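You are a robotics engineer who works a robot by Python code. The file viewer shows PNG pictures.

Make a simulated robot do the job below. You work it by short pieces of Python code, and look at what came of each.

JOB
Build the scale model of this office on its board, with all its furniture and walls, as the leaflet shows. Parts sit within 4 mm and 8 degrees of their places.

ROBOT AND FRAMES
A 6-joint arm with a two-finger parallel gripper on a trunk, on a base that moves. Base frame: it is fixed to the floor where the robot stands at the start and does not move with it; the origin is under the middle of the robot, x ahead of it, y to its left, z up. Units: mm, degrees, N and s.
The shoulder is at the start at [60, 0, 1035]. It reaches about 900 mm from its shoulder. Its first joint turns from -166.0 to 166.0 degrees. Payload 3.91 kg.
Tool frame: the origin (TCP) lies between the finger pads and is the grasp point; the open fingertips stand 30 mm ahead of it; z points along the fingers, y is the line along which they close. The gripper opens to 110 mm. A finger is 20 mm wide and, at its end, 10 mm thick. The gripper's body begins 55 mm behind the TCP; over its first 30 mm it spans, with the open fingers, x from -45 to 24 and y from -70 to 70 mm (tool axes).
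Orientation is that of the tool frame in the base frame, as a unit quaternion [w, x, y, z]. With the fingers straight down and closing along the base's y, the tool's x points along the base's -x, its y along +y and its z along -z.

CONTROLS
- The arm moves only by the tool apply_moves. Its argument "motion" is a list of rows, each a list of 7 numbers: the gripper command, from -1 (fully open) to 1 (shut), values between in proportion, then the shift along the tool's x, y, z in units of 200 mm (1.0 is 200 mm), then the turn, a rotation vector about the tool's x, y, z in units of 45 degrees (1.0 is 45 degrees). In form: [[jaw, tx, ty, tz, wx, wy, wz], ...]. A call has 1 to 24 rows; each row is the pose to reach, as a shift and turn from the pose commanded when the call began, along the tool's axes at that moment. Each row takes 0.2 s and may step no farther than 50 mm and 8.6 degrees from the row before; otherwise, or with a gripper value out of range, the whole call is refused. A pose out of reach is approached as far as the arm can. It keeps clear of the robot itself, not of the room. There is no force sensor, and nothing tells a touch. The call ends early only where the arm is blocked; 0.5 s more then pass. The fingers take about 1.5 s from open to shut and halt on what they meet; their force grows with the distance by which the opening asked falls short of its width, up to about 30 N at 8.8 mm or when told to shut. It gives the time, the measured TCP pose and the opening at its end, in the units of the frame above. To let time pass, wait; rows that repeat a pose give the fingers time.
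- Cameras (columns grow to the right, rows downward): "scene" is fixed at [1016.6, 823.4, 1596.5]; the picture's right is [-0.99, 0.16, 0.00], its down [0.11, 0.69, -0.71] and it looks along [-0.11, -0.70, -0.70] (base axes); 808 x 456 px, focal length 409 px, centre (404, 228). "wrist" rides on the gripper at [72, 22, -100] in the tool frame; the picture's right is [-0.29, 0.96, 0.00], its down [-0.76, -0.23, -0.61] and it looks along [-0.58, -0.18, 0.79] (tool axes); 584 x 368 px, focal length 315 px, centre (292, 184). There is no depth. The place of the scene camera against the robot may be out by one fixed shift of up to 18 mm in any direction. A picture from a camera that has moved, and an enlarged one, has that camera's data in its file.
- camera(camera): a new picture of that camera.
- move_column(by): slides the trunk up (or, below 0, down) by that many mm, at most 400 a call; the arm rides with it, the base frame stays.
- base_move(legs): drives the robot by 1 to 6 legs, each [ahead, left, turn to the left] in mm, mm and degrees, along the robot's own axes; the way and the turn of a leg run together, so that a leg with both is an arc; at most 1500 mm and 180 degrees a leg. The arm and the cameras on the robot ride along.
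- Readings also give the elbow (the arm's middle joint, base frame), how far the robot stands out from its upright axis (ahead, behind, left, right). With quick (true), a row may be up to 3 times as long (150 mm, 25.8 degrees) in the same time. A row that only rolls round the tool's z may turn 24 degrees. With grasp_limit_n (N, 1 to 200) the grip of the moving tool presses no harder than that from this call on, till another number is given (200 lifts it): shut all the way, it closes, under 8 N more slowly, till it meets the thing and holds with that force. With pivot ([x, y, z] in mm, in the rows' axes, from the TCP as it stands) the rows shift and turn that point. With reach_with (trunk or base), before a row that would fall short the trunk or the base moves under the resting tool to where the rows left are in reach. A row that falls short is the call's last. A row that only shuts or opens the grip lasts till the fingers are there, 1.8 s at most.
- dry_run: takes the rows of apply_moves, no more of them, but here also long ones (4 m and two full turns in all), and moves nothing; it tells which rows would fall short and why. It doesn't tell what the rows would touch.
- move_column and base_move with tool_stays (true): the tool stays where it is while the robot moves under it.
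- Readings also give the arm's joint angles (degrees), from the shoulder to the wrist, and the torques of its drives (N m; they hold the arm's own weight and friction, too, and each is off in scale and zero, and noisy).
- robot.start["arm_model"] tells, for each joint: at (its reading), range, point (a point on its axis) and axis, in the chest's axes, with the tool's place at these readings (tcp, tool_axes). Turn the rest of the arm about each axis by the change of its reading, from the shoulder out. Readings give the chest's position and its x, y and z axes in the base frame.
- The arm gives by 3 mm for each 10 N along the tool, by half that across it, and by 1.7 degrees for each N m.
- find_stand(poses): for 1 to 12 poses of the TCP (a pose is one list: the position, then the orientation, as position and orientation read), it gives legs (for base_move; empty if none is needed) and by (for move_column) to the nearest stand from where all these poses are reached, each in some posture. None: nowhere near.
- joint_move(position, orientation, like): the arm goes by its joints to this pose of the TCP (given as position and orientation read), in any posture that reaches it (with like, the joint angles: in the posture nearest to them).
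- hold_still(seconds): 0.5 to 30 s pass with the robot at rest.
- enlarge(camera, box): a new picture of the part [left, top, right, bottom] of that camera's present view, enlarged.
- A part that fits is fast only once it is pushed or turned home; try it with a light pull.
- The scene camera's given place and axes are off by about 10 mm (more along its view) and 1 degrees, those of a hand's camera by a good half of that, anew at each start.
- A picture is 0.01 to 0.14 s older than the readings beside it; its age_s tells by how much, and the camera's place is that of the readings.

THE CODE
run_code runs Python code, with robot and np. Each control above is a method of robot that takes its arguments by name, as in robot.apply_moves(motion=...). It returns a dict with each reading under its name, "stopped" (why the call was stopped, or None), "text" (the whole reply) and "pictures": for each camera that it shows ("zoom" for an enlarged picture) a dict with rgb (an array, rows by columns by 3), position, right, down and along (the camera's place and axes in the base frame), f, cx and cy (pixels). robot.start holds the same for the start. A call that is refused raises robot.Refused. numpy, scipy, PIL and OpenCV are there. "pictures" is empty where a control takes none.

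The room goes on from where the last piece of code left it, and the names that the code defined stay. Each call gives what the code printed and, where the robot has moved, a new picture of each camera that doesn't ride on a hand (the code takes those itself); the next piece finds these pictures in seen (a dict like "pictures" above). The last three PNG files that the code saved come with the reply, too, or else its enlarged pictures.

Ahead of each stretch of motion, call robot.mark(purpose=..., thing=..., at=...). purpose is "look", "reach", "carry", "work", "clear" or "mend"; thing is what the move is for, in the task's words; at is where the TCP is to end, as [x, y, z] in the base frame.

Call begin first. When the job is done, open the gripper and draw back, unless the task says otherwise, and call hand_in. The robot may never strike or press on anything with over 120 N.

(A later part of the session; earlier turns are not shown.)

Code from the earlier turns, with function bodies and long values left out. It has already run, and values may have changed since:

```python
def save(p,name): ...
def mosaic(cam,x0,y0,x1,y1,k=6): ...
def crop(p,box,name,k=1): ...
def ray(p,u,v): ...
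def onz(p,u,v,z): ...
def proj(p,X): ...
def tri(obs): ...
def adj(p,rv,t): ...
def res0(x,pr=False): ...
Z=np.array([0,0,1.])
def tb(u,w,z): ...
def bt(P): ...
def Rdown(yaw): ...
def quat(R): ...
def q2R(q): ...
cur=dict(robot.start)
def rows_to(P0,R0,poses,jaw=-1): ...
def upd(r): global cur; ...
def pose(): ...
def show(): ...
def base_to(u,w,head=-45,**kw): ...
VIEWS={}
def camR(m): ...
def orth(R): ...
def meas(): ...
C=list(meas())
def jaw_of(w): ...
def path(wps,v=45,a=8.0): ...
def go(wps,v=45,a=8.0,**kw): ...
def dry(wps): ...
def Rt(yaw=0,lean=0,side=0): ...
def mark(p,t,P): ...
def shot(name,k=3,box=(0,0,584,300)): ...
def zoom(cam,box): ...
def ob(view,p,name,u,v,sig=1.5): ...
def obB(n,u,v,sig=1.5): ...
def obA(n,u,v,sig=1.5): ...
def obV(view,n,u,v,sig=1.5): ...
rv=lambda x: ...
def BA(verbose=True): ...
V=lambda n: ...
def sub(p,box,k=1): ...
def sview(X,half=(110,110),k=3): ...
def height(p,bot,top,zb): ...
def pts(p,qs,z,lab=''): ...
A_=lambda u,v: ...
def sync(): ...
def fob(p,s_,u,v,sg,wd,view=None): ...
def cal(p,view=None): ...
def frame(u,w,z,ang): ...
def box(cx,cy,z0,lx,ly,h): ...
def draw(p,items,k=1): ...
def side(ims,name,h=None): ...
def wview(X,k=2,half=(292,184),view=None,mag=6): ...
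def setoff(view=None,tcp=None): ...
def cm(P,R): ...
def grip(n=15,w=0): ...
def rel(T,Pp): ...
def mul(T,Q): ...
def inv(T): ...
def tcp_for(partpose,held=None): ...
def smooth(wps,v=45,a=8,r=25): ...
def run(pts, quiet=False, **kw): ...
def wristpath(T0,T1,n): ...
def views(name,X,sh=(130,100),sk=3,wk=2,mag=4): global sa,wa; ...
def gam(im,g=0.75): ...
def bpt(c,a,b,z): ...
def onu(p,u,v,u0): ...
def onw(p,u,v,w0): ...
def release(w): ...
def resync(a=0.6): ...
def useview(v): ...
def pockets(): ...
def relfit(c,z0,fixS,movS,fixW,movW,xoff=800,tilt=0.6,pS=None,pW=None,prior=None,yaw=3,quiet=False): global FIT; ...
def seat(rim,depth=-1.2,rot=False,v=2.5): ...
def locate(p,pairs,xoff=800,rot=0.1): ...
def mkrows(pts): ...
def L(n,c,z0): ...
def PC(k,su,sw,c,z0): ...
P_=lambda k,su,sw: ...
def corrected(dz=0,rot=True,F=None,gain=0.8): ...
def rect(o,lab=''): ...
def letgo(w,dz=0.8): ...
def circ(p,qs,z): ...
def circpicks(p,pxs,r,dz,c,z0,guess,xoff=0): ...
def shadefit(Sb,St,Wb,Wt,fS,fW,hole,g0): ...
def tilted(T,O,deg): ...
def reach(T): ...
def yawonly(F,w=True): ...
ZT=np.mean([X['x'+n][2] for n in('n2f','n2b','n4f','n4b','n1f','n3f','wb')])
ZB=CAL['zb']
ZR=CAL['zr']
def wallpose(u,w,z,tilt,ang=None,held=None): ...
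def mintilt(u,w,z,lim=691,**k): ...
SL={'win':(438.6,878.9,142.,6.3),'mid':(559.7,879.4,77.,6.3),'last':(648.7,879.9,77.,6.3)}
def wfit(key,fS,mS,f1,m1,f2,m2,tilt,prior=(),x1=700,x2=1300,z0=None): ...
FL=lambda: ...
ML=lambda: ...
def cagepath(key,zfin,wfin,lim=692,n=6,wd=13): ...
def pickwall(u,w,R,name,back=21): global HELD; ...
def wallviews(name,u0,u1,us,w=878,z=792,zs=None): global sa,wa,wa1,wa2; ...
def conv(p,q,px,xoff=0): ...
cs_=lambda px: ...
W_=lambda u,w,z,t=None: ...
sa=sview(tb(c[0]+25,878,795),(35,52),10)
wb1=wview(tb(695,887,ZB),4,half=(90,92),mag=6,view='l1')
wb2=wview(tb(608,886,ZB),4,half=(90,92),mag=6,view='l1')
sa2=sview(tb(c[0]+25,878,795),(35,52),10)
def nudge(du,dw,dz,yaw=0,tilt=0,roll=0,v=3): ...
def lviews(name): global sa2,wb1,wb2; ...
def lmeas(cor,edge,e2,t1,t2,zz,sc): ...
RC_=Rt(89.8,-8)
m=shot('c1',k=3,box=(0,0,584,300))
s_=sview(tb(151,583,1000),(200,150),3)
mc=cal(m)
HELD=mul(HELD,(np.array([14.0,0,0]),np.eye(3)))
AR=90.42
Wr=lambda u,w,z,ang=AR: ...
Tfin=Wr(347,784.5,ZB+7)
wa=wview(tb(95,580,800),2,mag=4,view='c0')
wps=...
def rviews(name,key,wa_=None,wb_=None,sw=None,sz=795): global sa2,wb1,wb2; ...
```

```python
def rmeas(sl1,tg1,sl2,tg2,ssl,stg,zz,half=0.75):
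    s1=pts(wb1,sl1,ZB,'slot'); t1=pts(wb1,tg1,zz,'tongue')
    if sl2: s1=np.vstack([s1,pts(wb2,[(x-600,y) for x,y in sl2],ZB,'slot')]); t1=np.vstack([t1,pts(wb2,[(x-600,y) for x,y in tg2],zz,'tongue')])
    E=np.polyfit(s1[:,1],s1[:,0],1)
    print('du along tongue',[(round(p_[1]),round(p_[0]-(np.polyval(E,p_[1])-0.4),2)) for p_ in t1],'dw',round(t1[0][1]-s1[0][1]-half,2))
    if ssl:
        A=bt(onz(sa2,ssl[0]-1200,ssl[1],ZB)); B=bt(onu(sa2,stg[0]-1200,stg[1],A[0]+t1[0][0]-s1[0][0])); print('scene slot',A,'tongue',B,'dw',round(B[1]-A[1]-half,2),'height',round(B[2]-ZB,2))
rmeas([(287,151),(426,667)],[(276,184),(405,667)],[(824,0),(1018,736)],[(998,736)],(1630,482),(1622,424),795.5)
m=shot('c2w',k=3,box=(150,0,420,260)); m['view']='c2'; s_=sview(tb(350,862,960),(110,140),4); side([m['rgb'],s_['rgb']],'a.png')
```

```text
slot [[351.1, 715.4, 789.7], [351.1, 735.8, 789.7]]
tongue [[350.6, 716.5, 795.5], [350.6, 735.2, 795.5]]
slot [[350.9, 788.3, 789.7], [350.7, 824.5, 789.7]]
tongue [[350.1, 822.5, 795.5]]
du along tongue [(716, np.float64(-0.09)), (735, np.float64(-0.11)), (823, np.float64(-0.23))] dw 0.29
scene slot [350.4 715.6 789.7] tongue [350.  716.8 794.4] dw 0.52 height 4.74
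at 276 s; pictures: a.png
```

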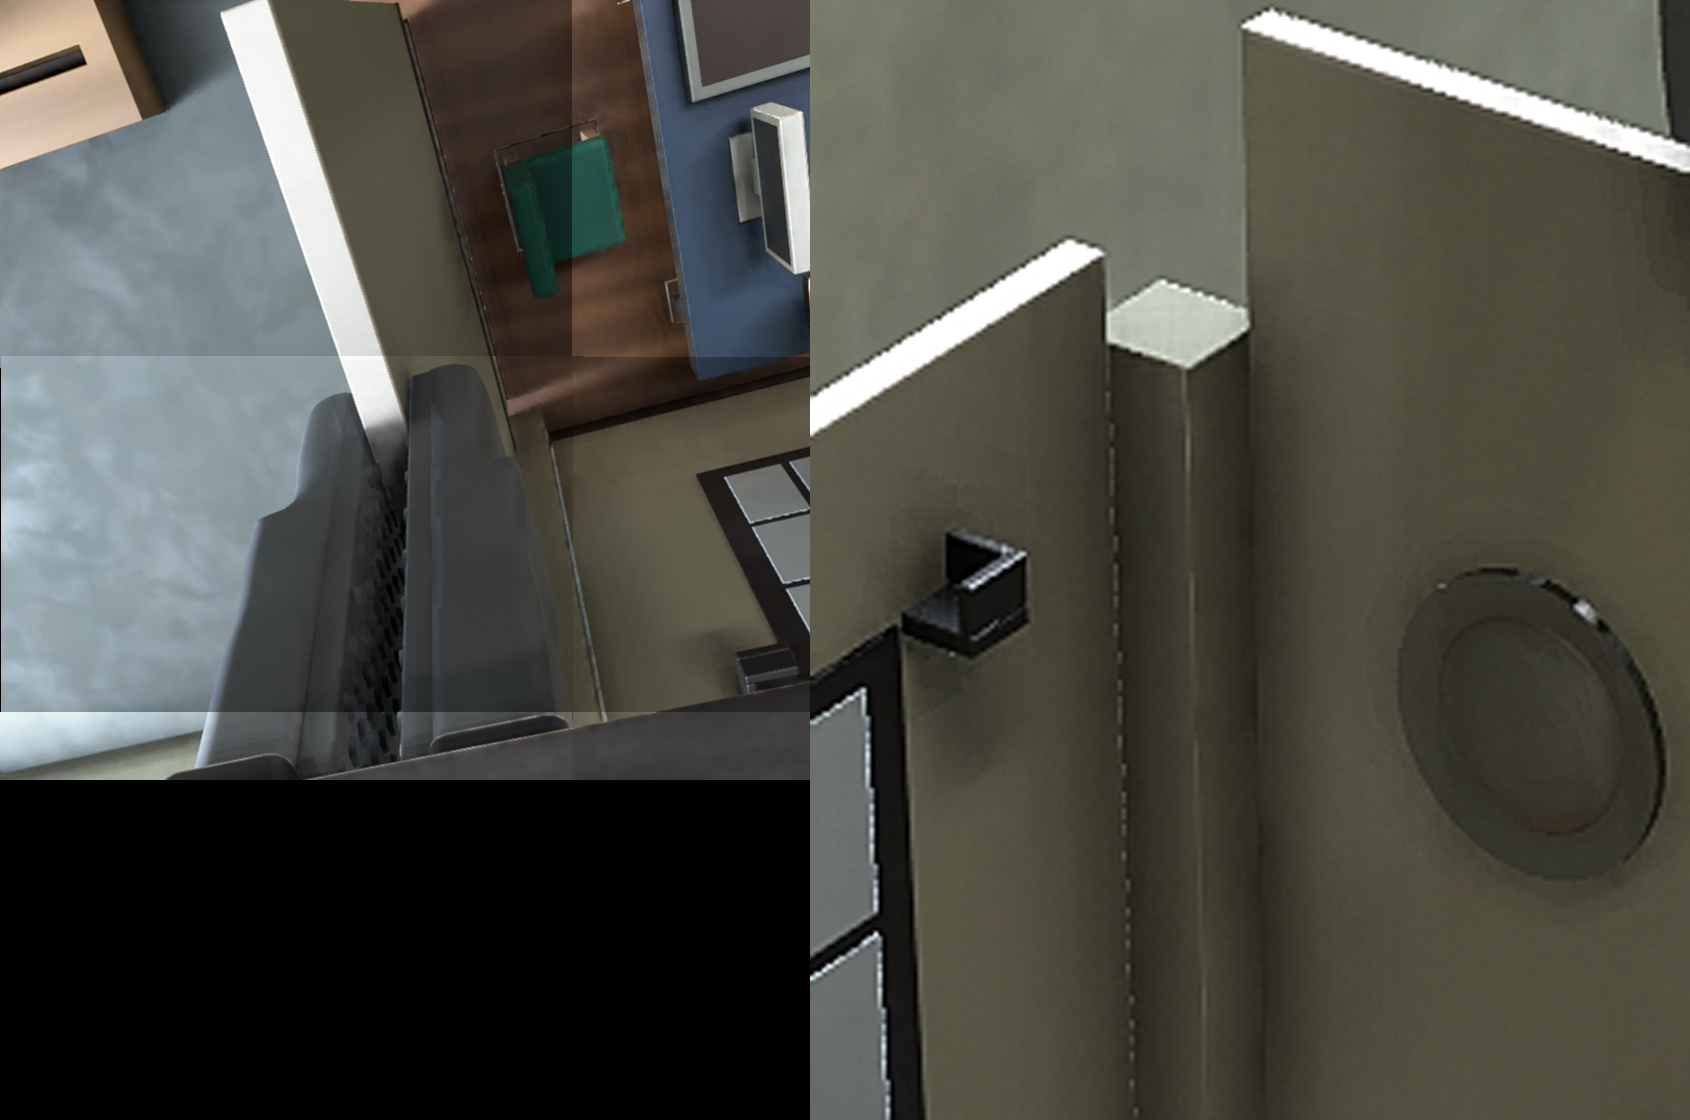

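```python
t0=np.array(cur['joint torques'])
go([nudge(0.1,-0.3,-8,v=2.5)]); rviews('c3','clock'); print(np.round(np.array(cur['joint torques'])-t0,2))
```

```text
t 276.6 TCP uwz [ 347.8  776.  1042.3] width 5.0 base uw [539.4  96.3] -44.6 chest [ 538.8   98.6 1146.2] q [16.9, 72.5, 0.0, 18.9, -2.1, 96.3, -16.4] stopped None
  meas-cmd uwz [1.  0.4 3.1] ang [0.01, 0.19, 0.03]
pred [349.  784.9 790.8] [600, 600, 700]
[ 0.4  3.   0.   1.8  0.1 -0.5  0. ]
at 277 s; pictures: scene, a.png
```

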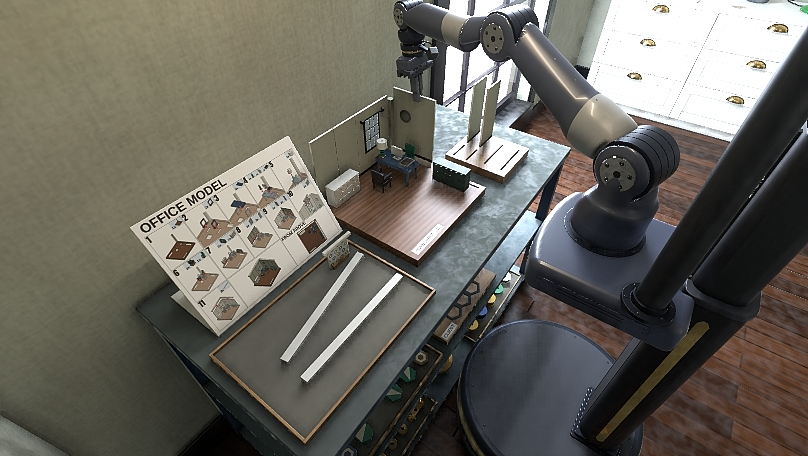

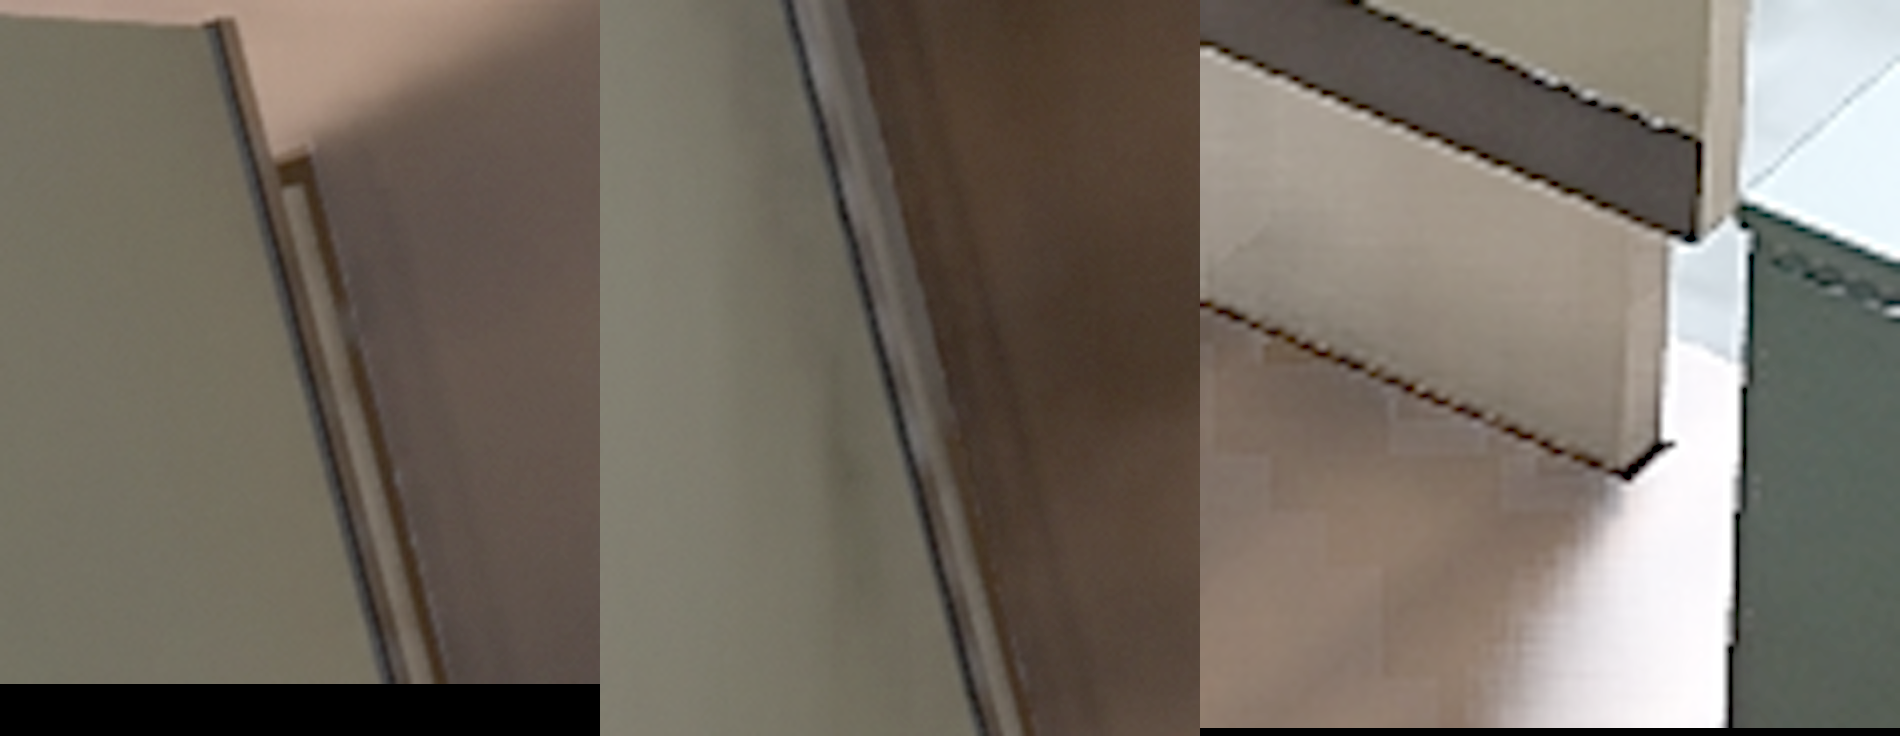

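```python
rmeas([(309,149),(447,684)],[(298,183),(430,684)],[(854,0),(1033,736)],[(1019,736)],(1630,482),(1624,470),789.9)
wf1=wview(tb(350,850,ZB),6,half=(60,80),mag=6,view='c3'); sf=sview(tb(350,850,800),(60,60),8); side([gam(wf1['rgb'],0.5),gam(sf['rgb'],0.5)],'a.png')
```

```text
slot [[352.1, 715.2, 789.7], [351.9, 735.9, 789.7]]
tongue [[351.4, 716.2, 789.9], [351.2, 735.7, 789.9]]
slot [[352.3, 788.8, 789.7], [351.4, 824.5, 789.7]]
tongue [[350.8, 824.3, 789.9]]
du along tongue [(716, np.float64(-0.4)), (736, np.float64(-0.44)), (824, np.float64(-0.5))] dw 0.3
scene slot [350.4 715.6 789.7] tongue [349.6 716.6 789.9] dw 0.34 height 0.24
at 277 s; pictures: a.png
```

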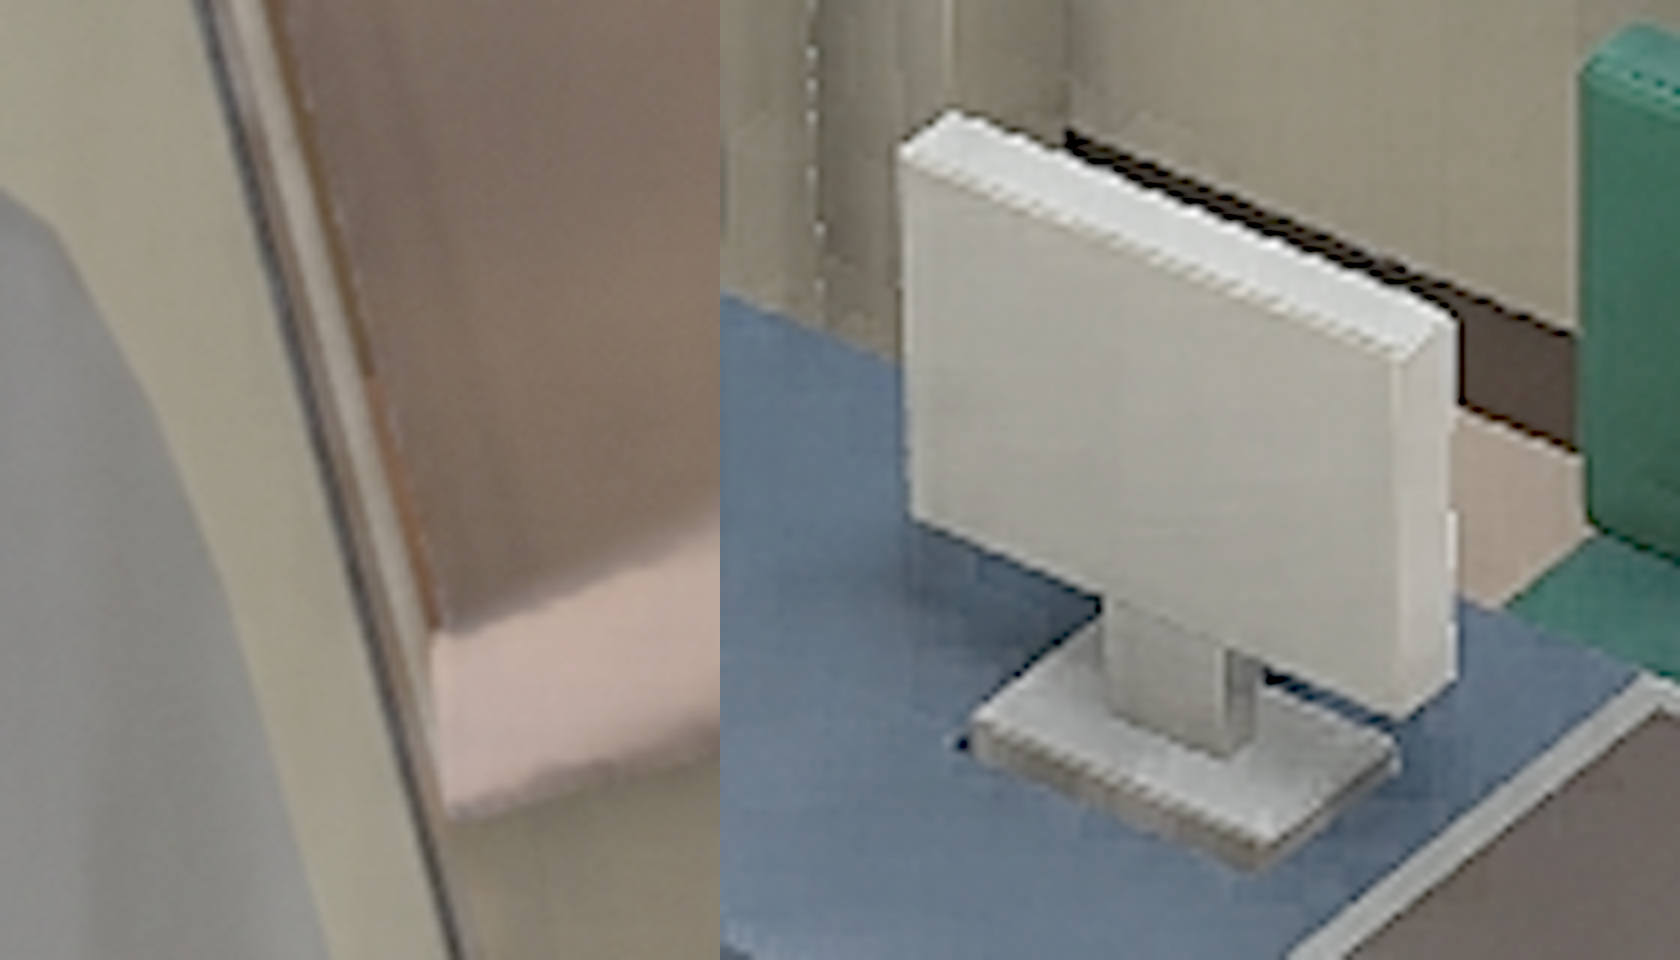

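```python
go([nudge(0.15,-0.3,3.0,v=3),nudge(0.35,-0.6,3.4,v=3),nudge(0.35,-0.6,0.0,v=1.8)]); rviews('c4','clock'); print(np.round(np.array(cur['joint torques'])-t0,2))
```

```text
t 277.8 TCP uwz [ 348.   775.5 1042.1] width 5.0 base uw [539.4  96.3] -44.6 chest [ 538.8   98.7 1146.2] q [16.9, 72.2, 0.0, 19.5, -2.0, 95.9, -16.4] stopped None
  meas-cmd uwz [0.6 1.5 3.4] ang [-0.07, 0.16, 0.02]
pred [348.7 785.7 791.1] [600, 600, 700]
[ 0.9  2.8 -0.1  2.7  0.2 -0.6 -0.1]
at 278 s; pictures: scene, a.png
```

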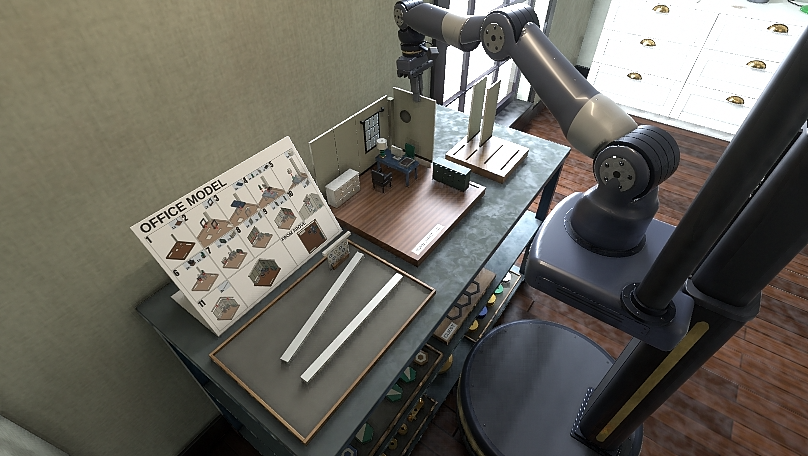

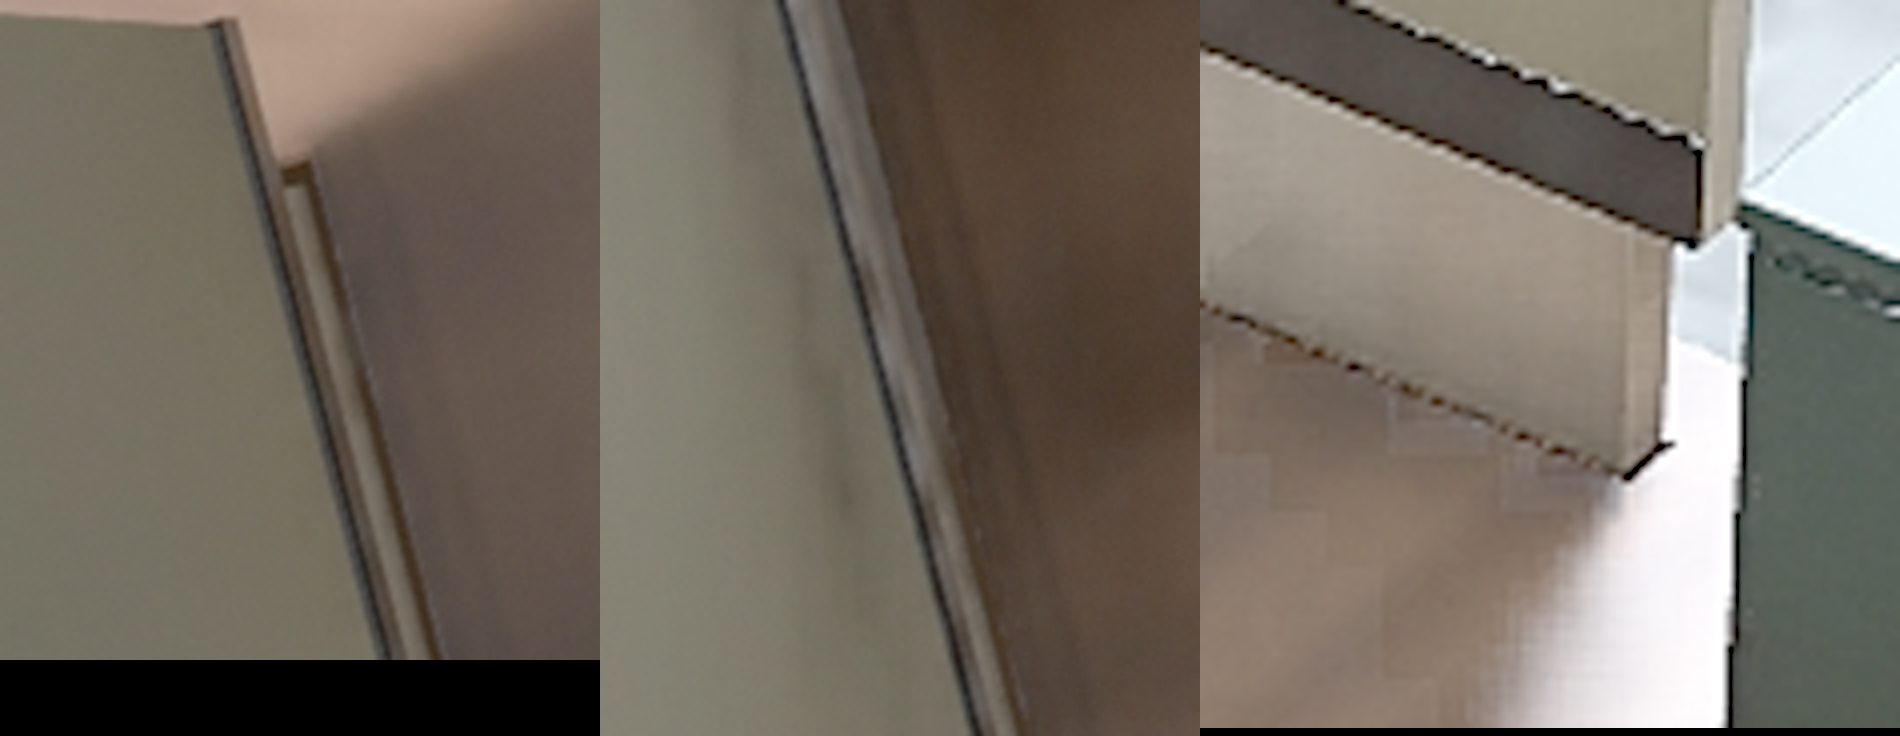

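```python
rmeas([(309,162),(439,660)],[(302,182),(427,660)],[(1028,736)],[(1019,736)],None,None,789.9)
wf1=wview(tb(350,852,ZB),12,half=(35,45),mag=6,view='c4'); wf2=wview(tb(350,717,ZB),12,half=(35,45),mag=6,view='c4'); side([gam(wf1['rgb'],0.5),gam(wf2['rgb'],0.6)],'a.png')
print(wf1['rgb'].shape)
```

```text
slot [[351.6, 716.4, 789.7], [351.5, 735.7, 789.7]]
tongue [[351.1, 717.0, 789.9], [351.0, 735.6, 789.9]]
slot [[351.1, 824.6, 789.7]]
tongue [[350.7, 824.4, 789.9]]
du along tongue [(717, np.float64(-0.04)), (736, np.float64(-0.12)), (824, np.float64(0.0))] dw -0.14
(1080, 840, 3)
at 278 s; pictures: a.png
```

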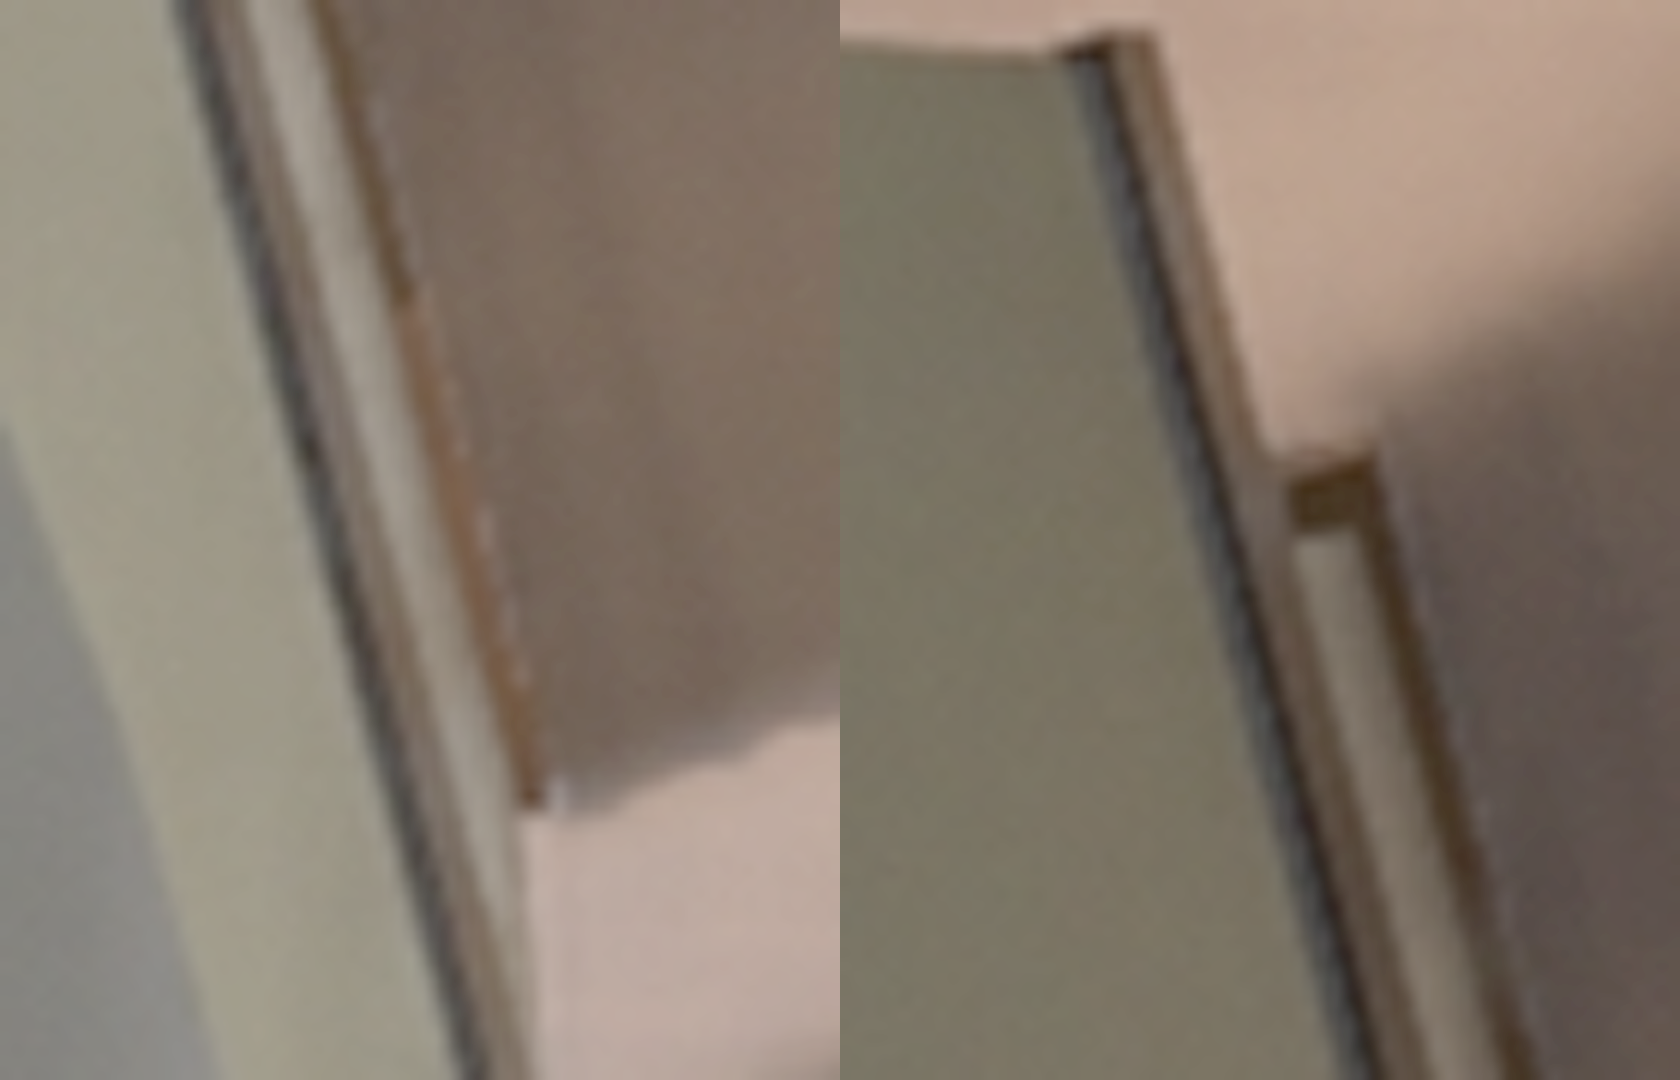

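```python
go([nudge(0.2,0,2.7,v=3),nudge(0.7,0,2.7,v=3),nudge(0.7,0,1.8,v=3),nudge(0.5,0,0.0,v=2)]); rviews('c5','clock'); print(np.round(np.array(cur['joint torques'])-t0,2))
```

```text
t 279.2 TCP uwz [ 347.3  773.5 1038.2] width 5.0 base uw [539.4  96.3] -44.6 chest [ 537.3   98.6 1146. ] q [16.9, 72.2, 0.0, 20.0, -2.0, 95.4, -16.4] stopped None
  meas-cmd uwz [-0.5 -0.4 -1. ] ang [-0.03, 0.17, 0.02]
pred [348.2 783.6 786.6] [600, 600, 700]
[ 0.8 -0.6  0.   0.  -0.   0.2 -0. ]
at 279 s; pictures: scene, a.png
```

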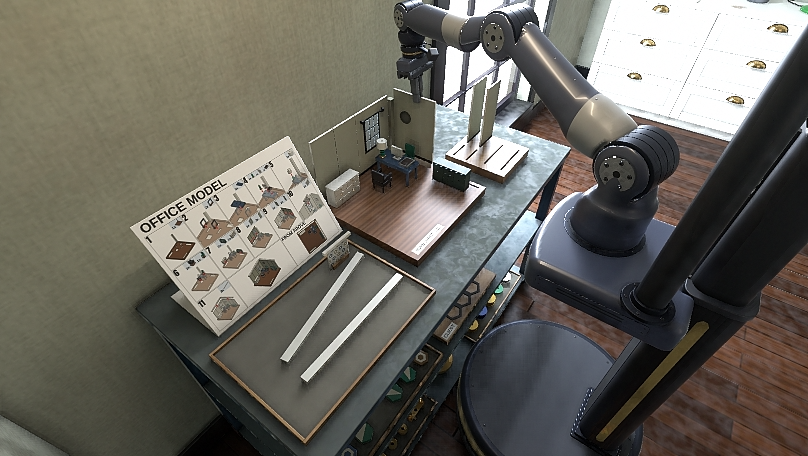

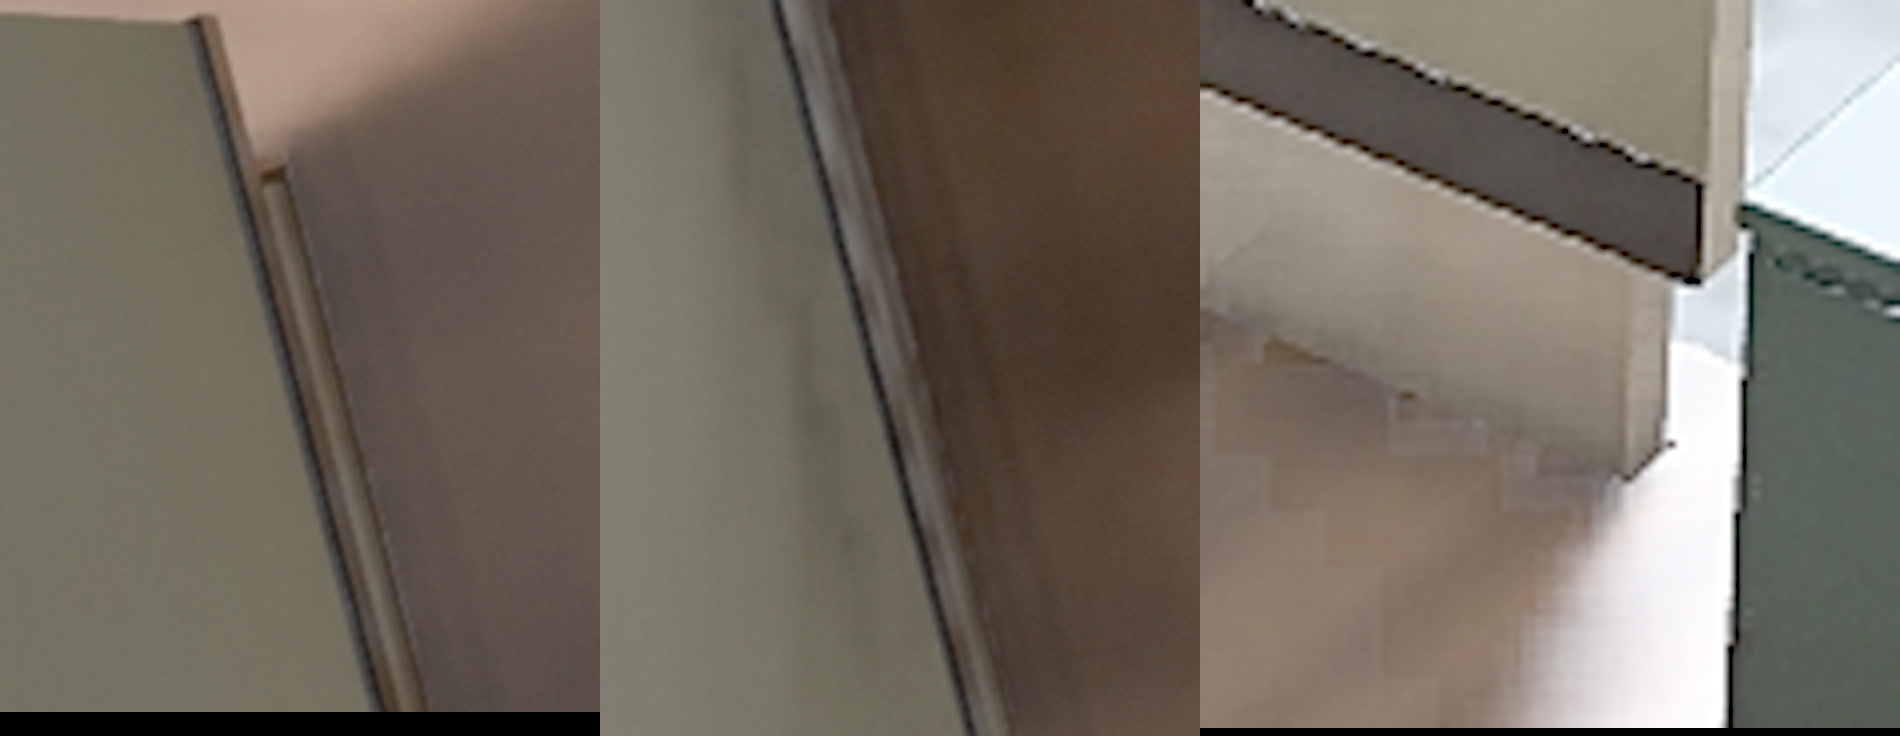

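```python
mark('work','right wall with the mirror',C[0]-Z*21)
go([nudge(0,0.2,-15,v=5),nudge(0,0.2,-21.0,v=3)]); rviews('c6','clock'); print(np.round(np.array(cur['joint torques'])-t0,2))
```

```text
t 280.8 TCP uwz [ 348.5  773.9 1019. ] width 5.0 base uw [539.4  96.3] -44.6 chest [ 537.3   98.4 1146.1] q [16.8, 73.1, 0.0, 21.7, -2.1, 92.8, -16.1] stopped None
  meas-cmd uwz [ 0.8 -0.2  0.5] ang [-0.02, 0.07, -0.08]
pred [349.  784.  767.2] [600, 600, 700]
[ 0.4 -0.1 -0.1  1.3  0.1 -0.2  0. ]
at 281 s; pictures: scene, a.png
```

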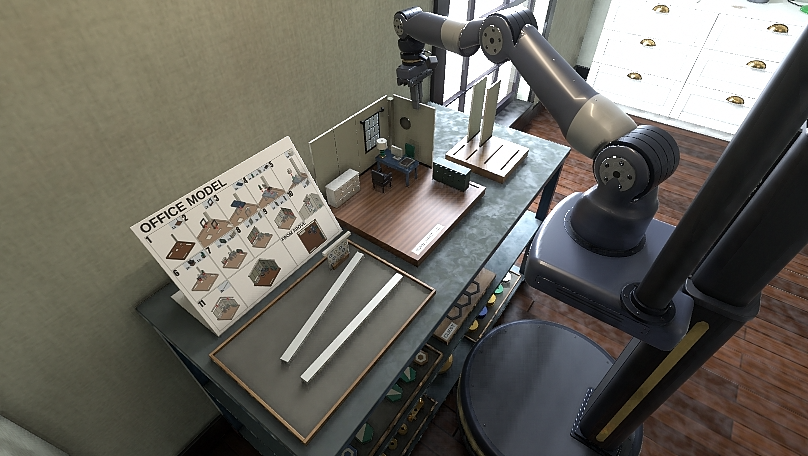

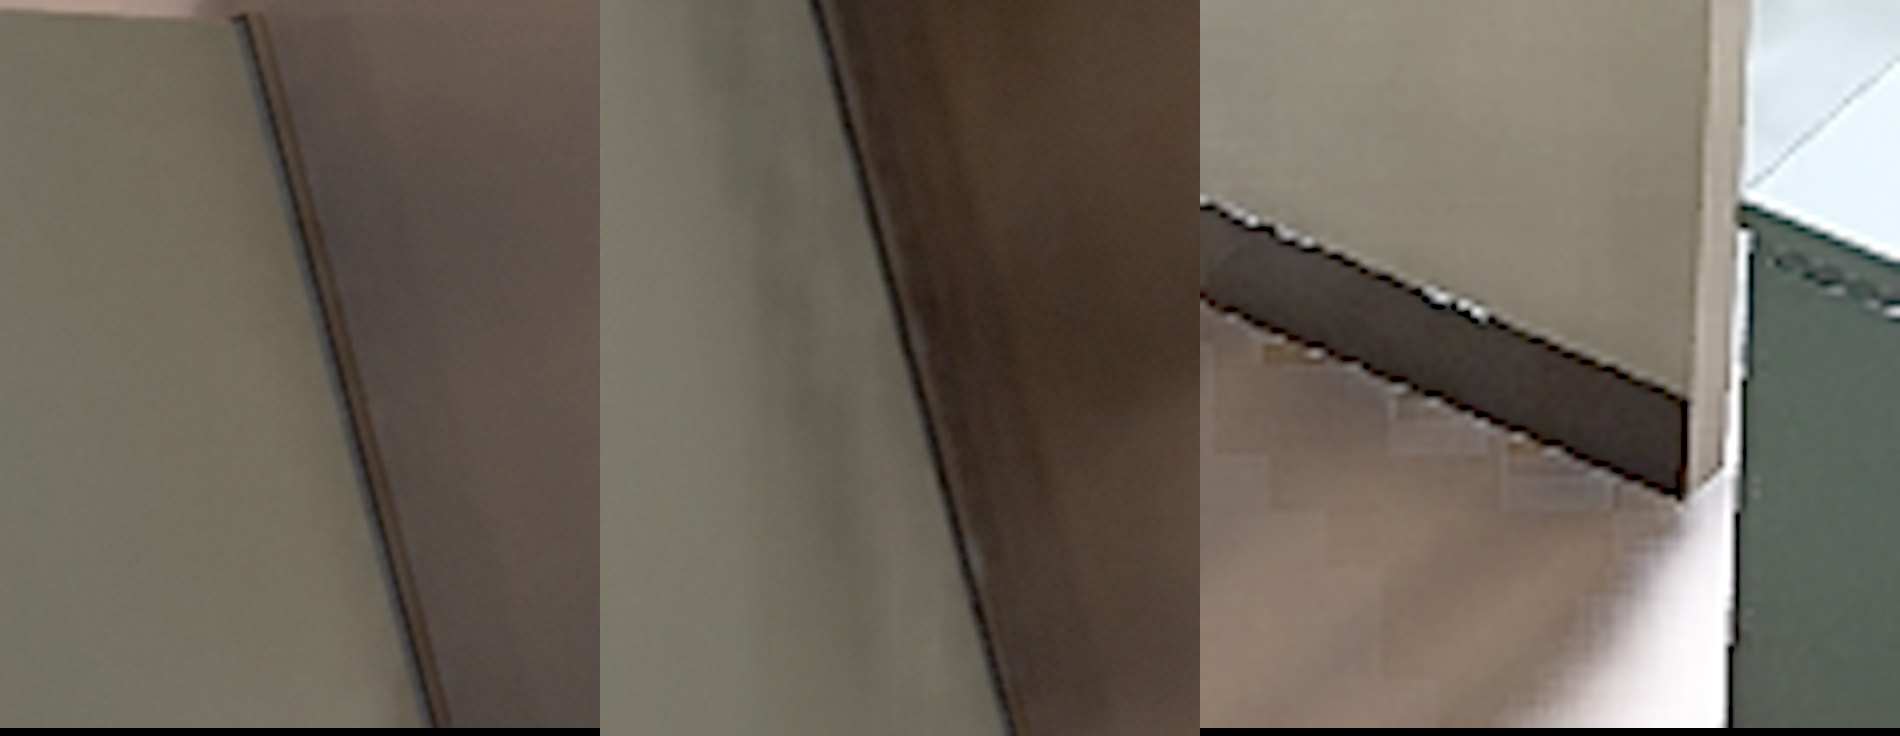

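```python
P1=C[0]+Z*38+tb(0,-2,0)
mark('clear','right wall with the mirror',P1)
release(26)
go([(P1,C[1],26,14)],quiet=True)
RN=Rt(89.8,-10); Gp=tb(102,642.7,996); Ph=Gp-57*RN[:,2]
mark('reach','right wall (first narrow one)',Ph)
go([(tb(240,700,1068),Rt(44,-9),26),(Ph,RN,26)],a=8.3)
m=shot('n2',k=3,box=(0,0,584,300)); save(m,'a.png')
```

```text
width 26.0
t 285.5 TCP uwz [ 110.5  644.3 1053.2] width 26.0 base uw [539.4  96.3] -44.6 chest [ 538.1   97.9 1147. ] q [39.1, 60.3, 0.0, 41.4, -8.1, 72.2, -126.7] stopped None
  meas-cmd uwz [-1.   1.7  0.1] ang [-0.07, 0.17, 0.05]
at 285 s; pictures: scene, a.png
```

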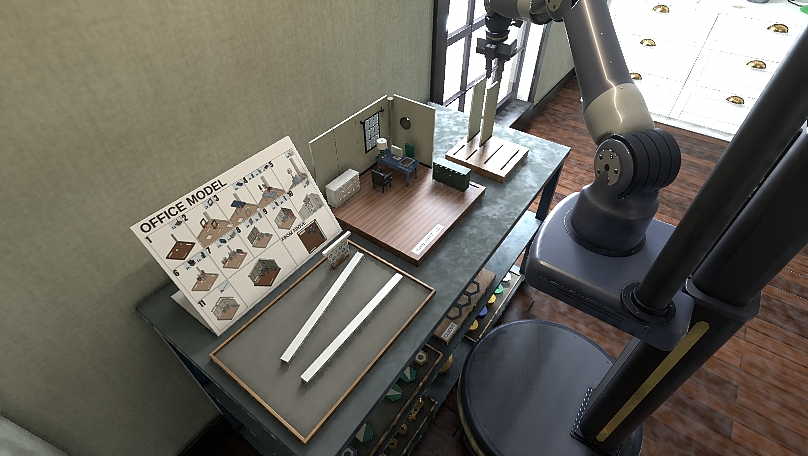

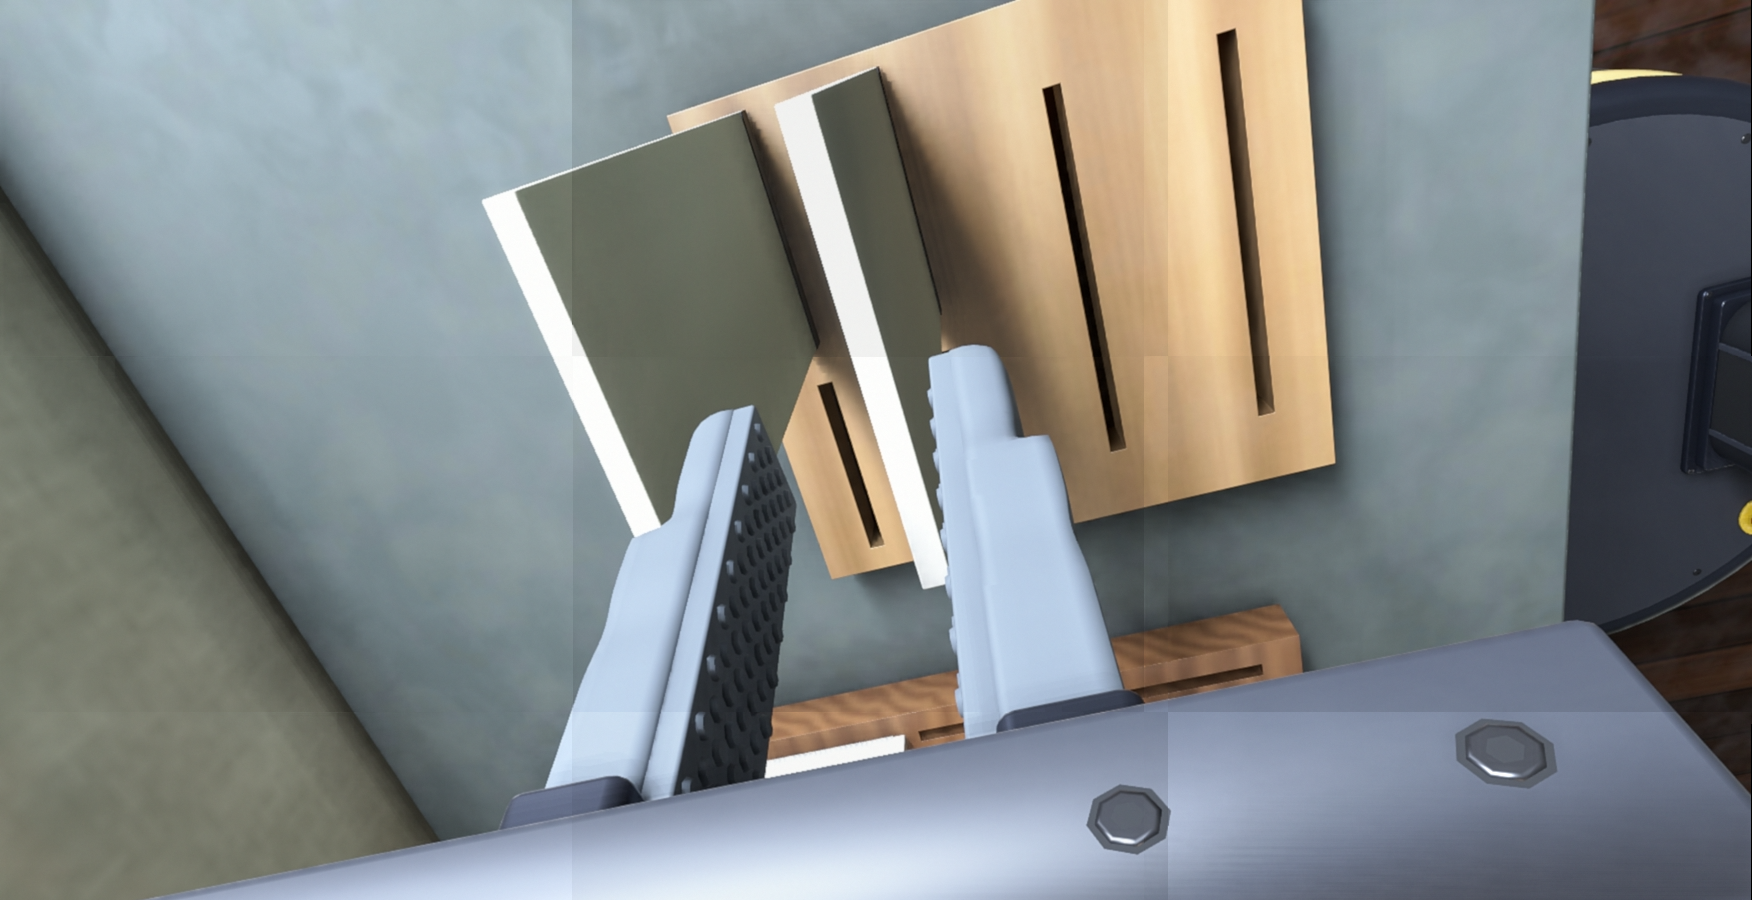

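```python
mc=cal(m)
o=pts(mc,[(775,106),(811,94),(923,589)],ZT,'N2'); pts(mc,[(482,201),(515,190)],ZT,'N4')
uN=(o[0,0]+o[2,0])/2; wN=(o[0,1]+o[1,1])/2/2+(o[2,1]-2.8)/2; print(uN,wN)
assert abs(uN-102)<2 and abs(wN-642.7)<1.5
pickwall(uN,wN-0.6,RN,'right wall (first narrow one)')
print(bt(mul(meas(),HELD)[0]))
c=SL['r2']
Tfin=Wr(c[0],c[1]-1,ZB+5)
mark('carry','right wall (first narrow one)',Tfin[0])
wps=[(C[0]+Z*10,C[1],None,5),(C[0]+Z*36,C[1],None,13),Wr(195,638,810,28),Wr(285,648,810,AR),Wr(341,657,806)+(None,28),Wr(c[0]-0.5,c[1]-2.5,ZB+8)+(None,10),Wr(c[0]-0.3,c[1]-0.8,ZB+4.5)+(None,4)]
go(wps,v=35,a=7)
def rviews2(name,key):
    global wb1,wb2,sa2
    c_=SL[key]; VIEWS[name]=dict(tcp=meas())
    wb1=wview(tb(c_[0]+3,c_[1]-36,ZB),8,half=(38,46),mag=6,view=name); wb2=wview(tb(c_[0]+3,c_[1]+36,ZB),8,half=(38,46),mag=6,view=name)
    sa2=sview(tb(c_[0],c_[1]-30,800),(50,52),7)
    side([gam(wb1['rgb'],0.6),gam(wb2['rgb'],0.6),gam(sa2['rgb'],0.5)],'a.png'); print('pred',bt(mul(VIEWS[name]['tcp'],HELD)[0]),[x['rgb'].shape[1] for x in (wb1,wb2,sa2)])
rviews2('r21','r2')
```

```text
N2 [[57.8, 644.5, 1004.9], [57.7, 638.7, 1004.9], [145.3, 644.8, 1004.9]]
N4 [[57.6, 694.5, 1004.9], [57.6, 688.6, 1004.9]]
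101.54439079039057 641.8033405801937
t 286.9 TCP uwz [ 104.6  642.5 1017. ] width 20.2 base uw [539.4  96.3] -44.6 chest [ 538.2   97.8 1147. ] q [39.7, 62.9, 0.0, 42.6, -8.2, 68.3, -126.6] stopped None
  meas-cmd uwz [ 0.   1.2 -0.2] ang [0.08, 0.13, -0.04]
width 5.0 None
[102.1 641.5 767. ]
t 292.9 TCP uwz [ 346.9  668.2 1043.9] width 5.0 base uw [539.4  96.3] -44.6 chest [ 538.7   97.9 1147. ] q [19.7, 53.0, 0.0, 57.0, -3.3, 79.4, -18.5] stopped None
  meas-cmd uwz [ 0.2  0.8 -0. ] ang [-0.06, 0.0, 0.35]
pred [347.9 665.  794.1] [608, 608, 700]
at 293 s; pictures: scene, a.png
```

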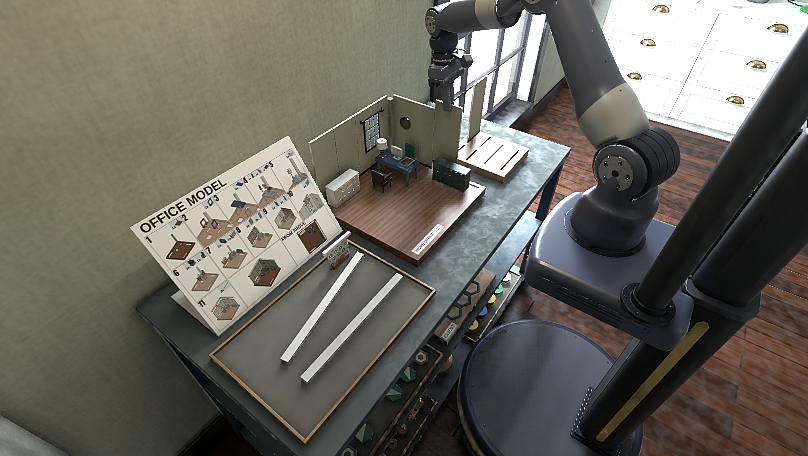

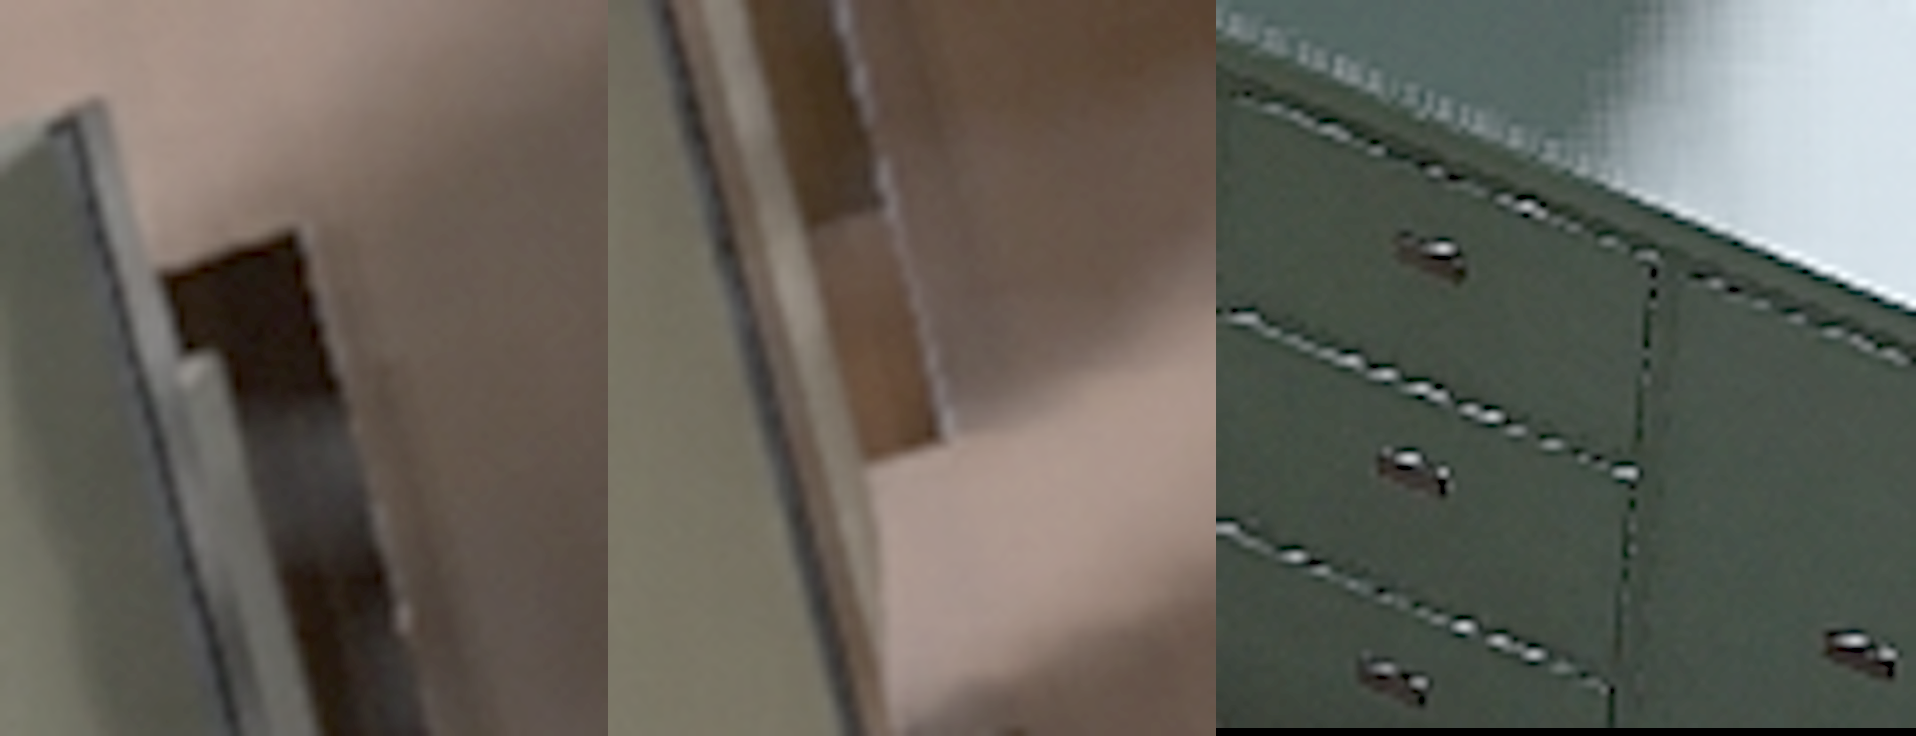

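```python
def rm2(sl1,tg1,sl2,tg2,zz):
    s1=pts(wb1,sl1,ZB,'slot'); t1=pts(wb1,tg1,zz,'tongue'); s2=pts(wb2,[(x-608,y) for x,y in sl2],ZB,'slot'); t2=pts(wb2,[(x-608,y) for x,y in tg2],zz,'tongue')
    s=np.vstack([s1,s2]); E=np.polyfit(s[:,1],s[:,0],1)
    print('side gap',[(round(p_[1]),float(round(np.polyval(E,p_[1])-p_[0],2))) for p_ in np.vstack([t1,t2])],'near gap',round(t1[0][1]-s1[0][1],2),'far gap',round(s2[0][1]-t2[0][1],2))
rm2([(298,232),(425,736)],[(214,350),(320,736)],[(945,440),(834,0)],[(880,530),(744,0)],793.5)
s_=sview(tb(350,709,930),(60,150),4); s2_=sview(tb(350,709,830),(60,150),4); side([s_['rgb'],s2_['rgb']],'a.png')
print(np.round(np.array(cur['joint torques']),2))
```

```text
slot [[351.7, 626.0, 789.7], [351.6, 636.4, 789.7]]
tongue [[349.5, 627.6, 793.5], [349.6, 635.5, 793.5]]
slot [[351.4, 702.6, 789.7], [351.5, 691.8, 789.7]]
tongue [[349.6, 703.3, 793.5], [349.6, 690.4, 793.5]]
side gap [(628, 2.15), (636, 2.02), (703, 1.83), (690, 1.8)] near gap 1.58 far gap -0.73
[ -0.4 -17.7   0.   -9.2  -0.2  -0.1   0.1]
at 293 s; pictures: a.png
```

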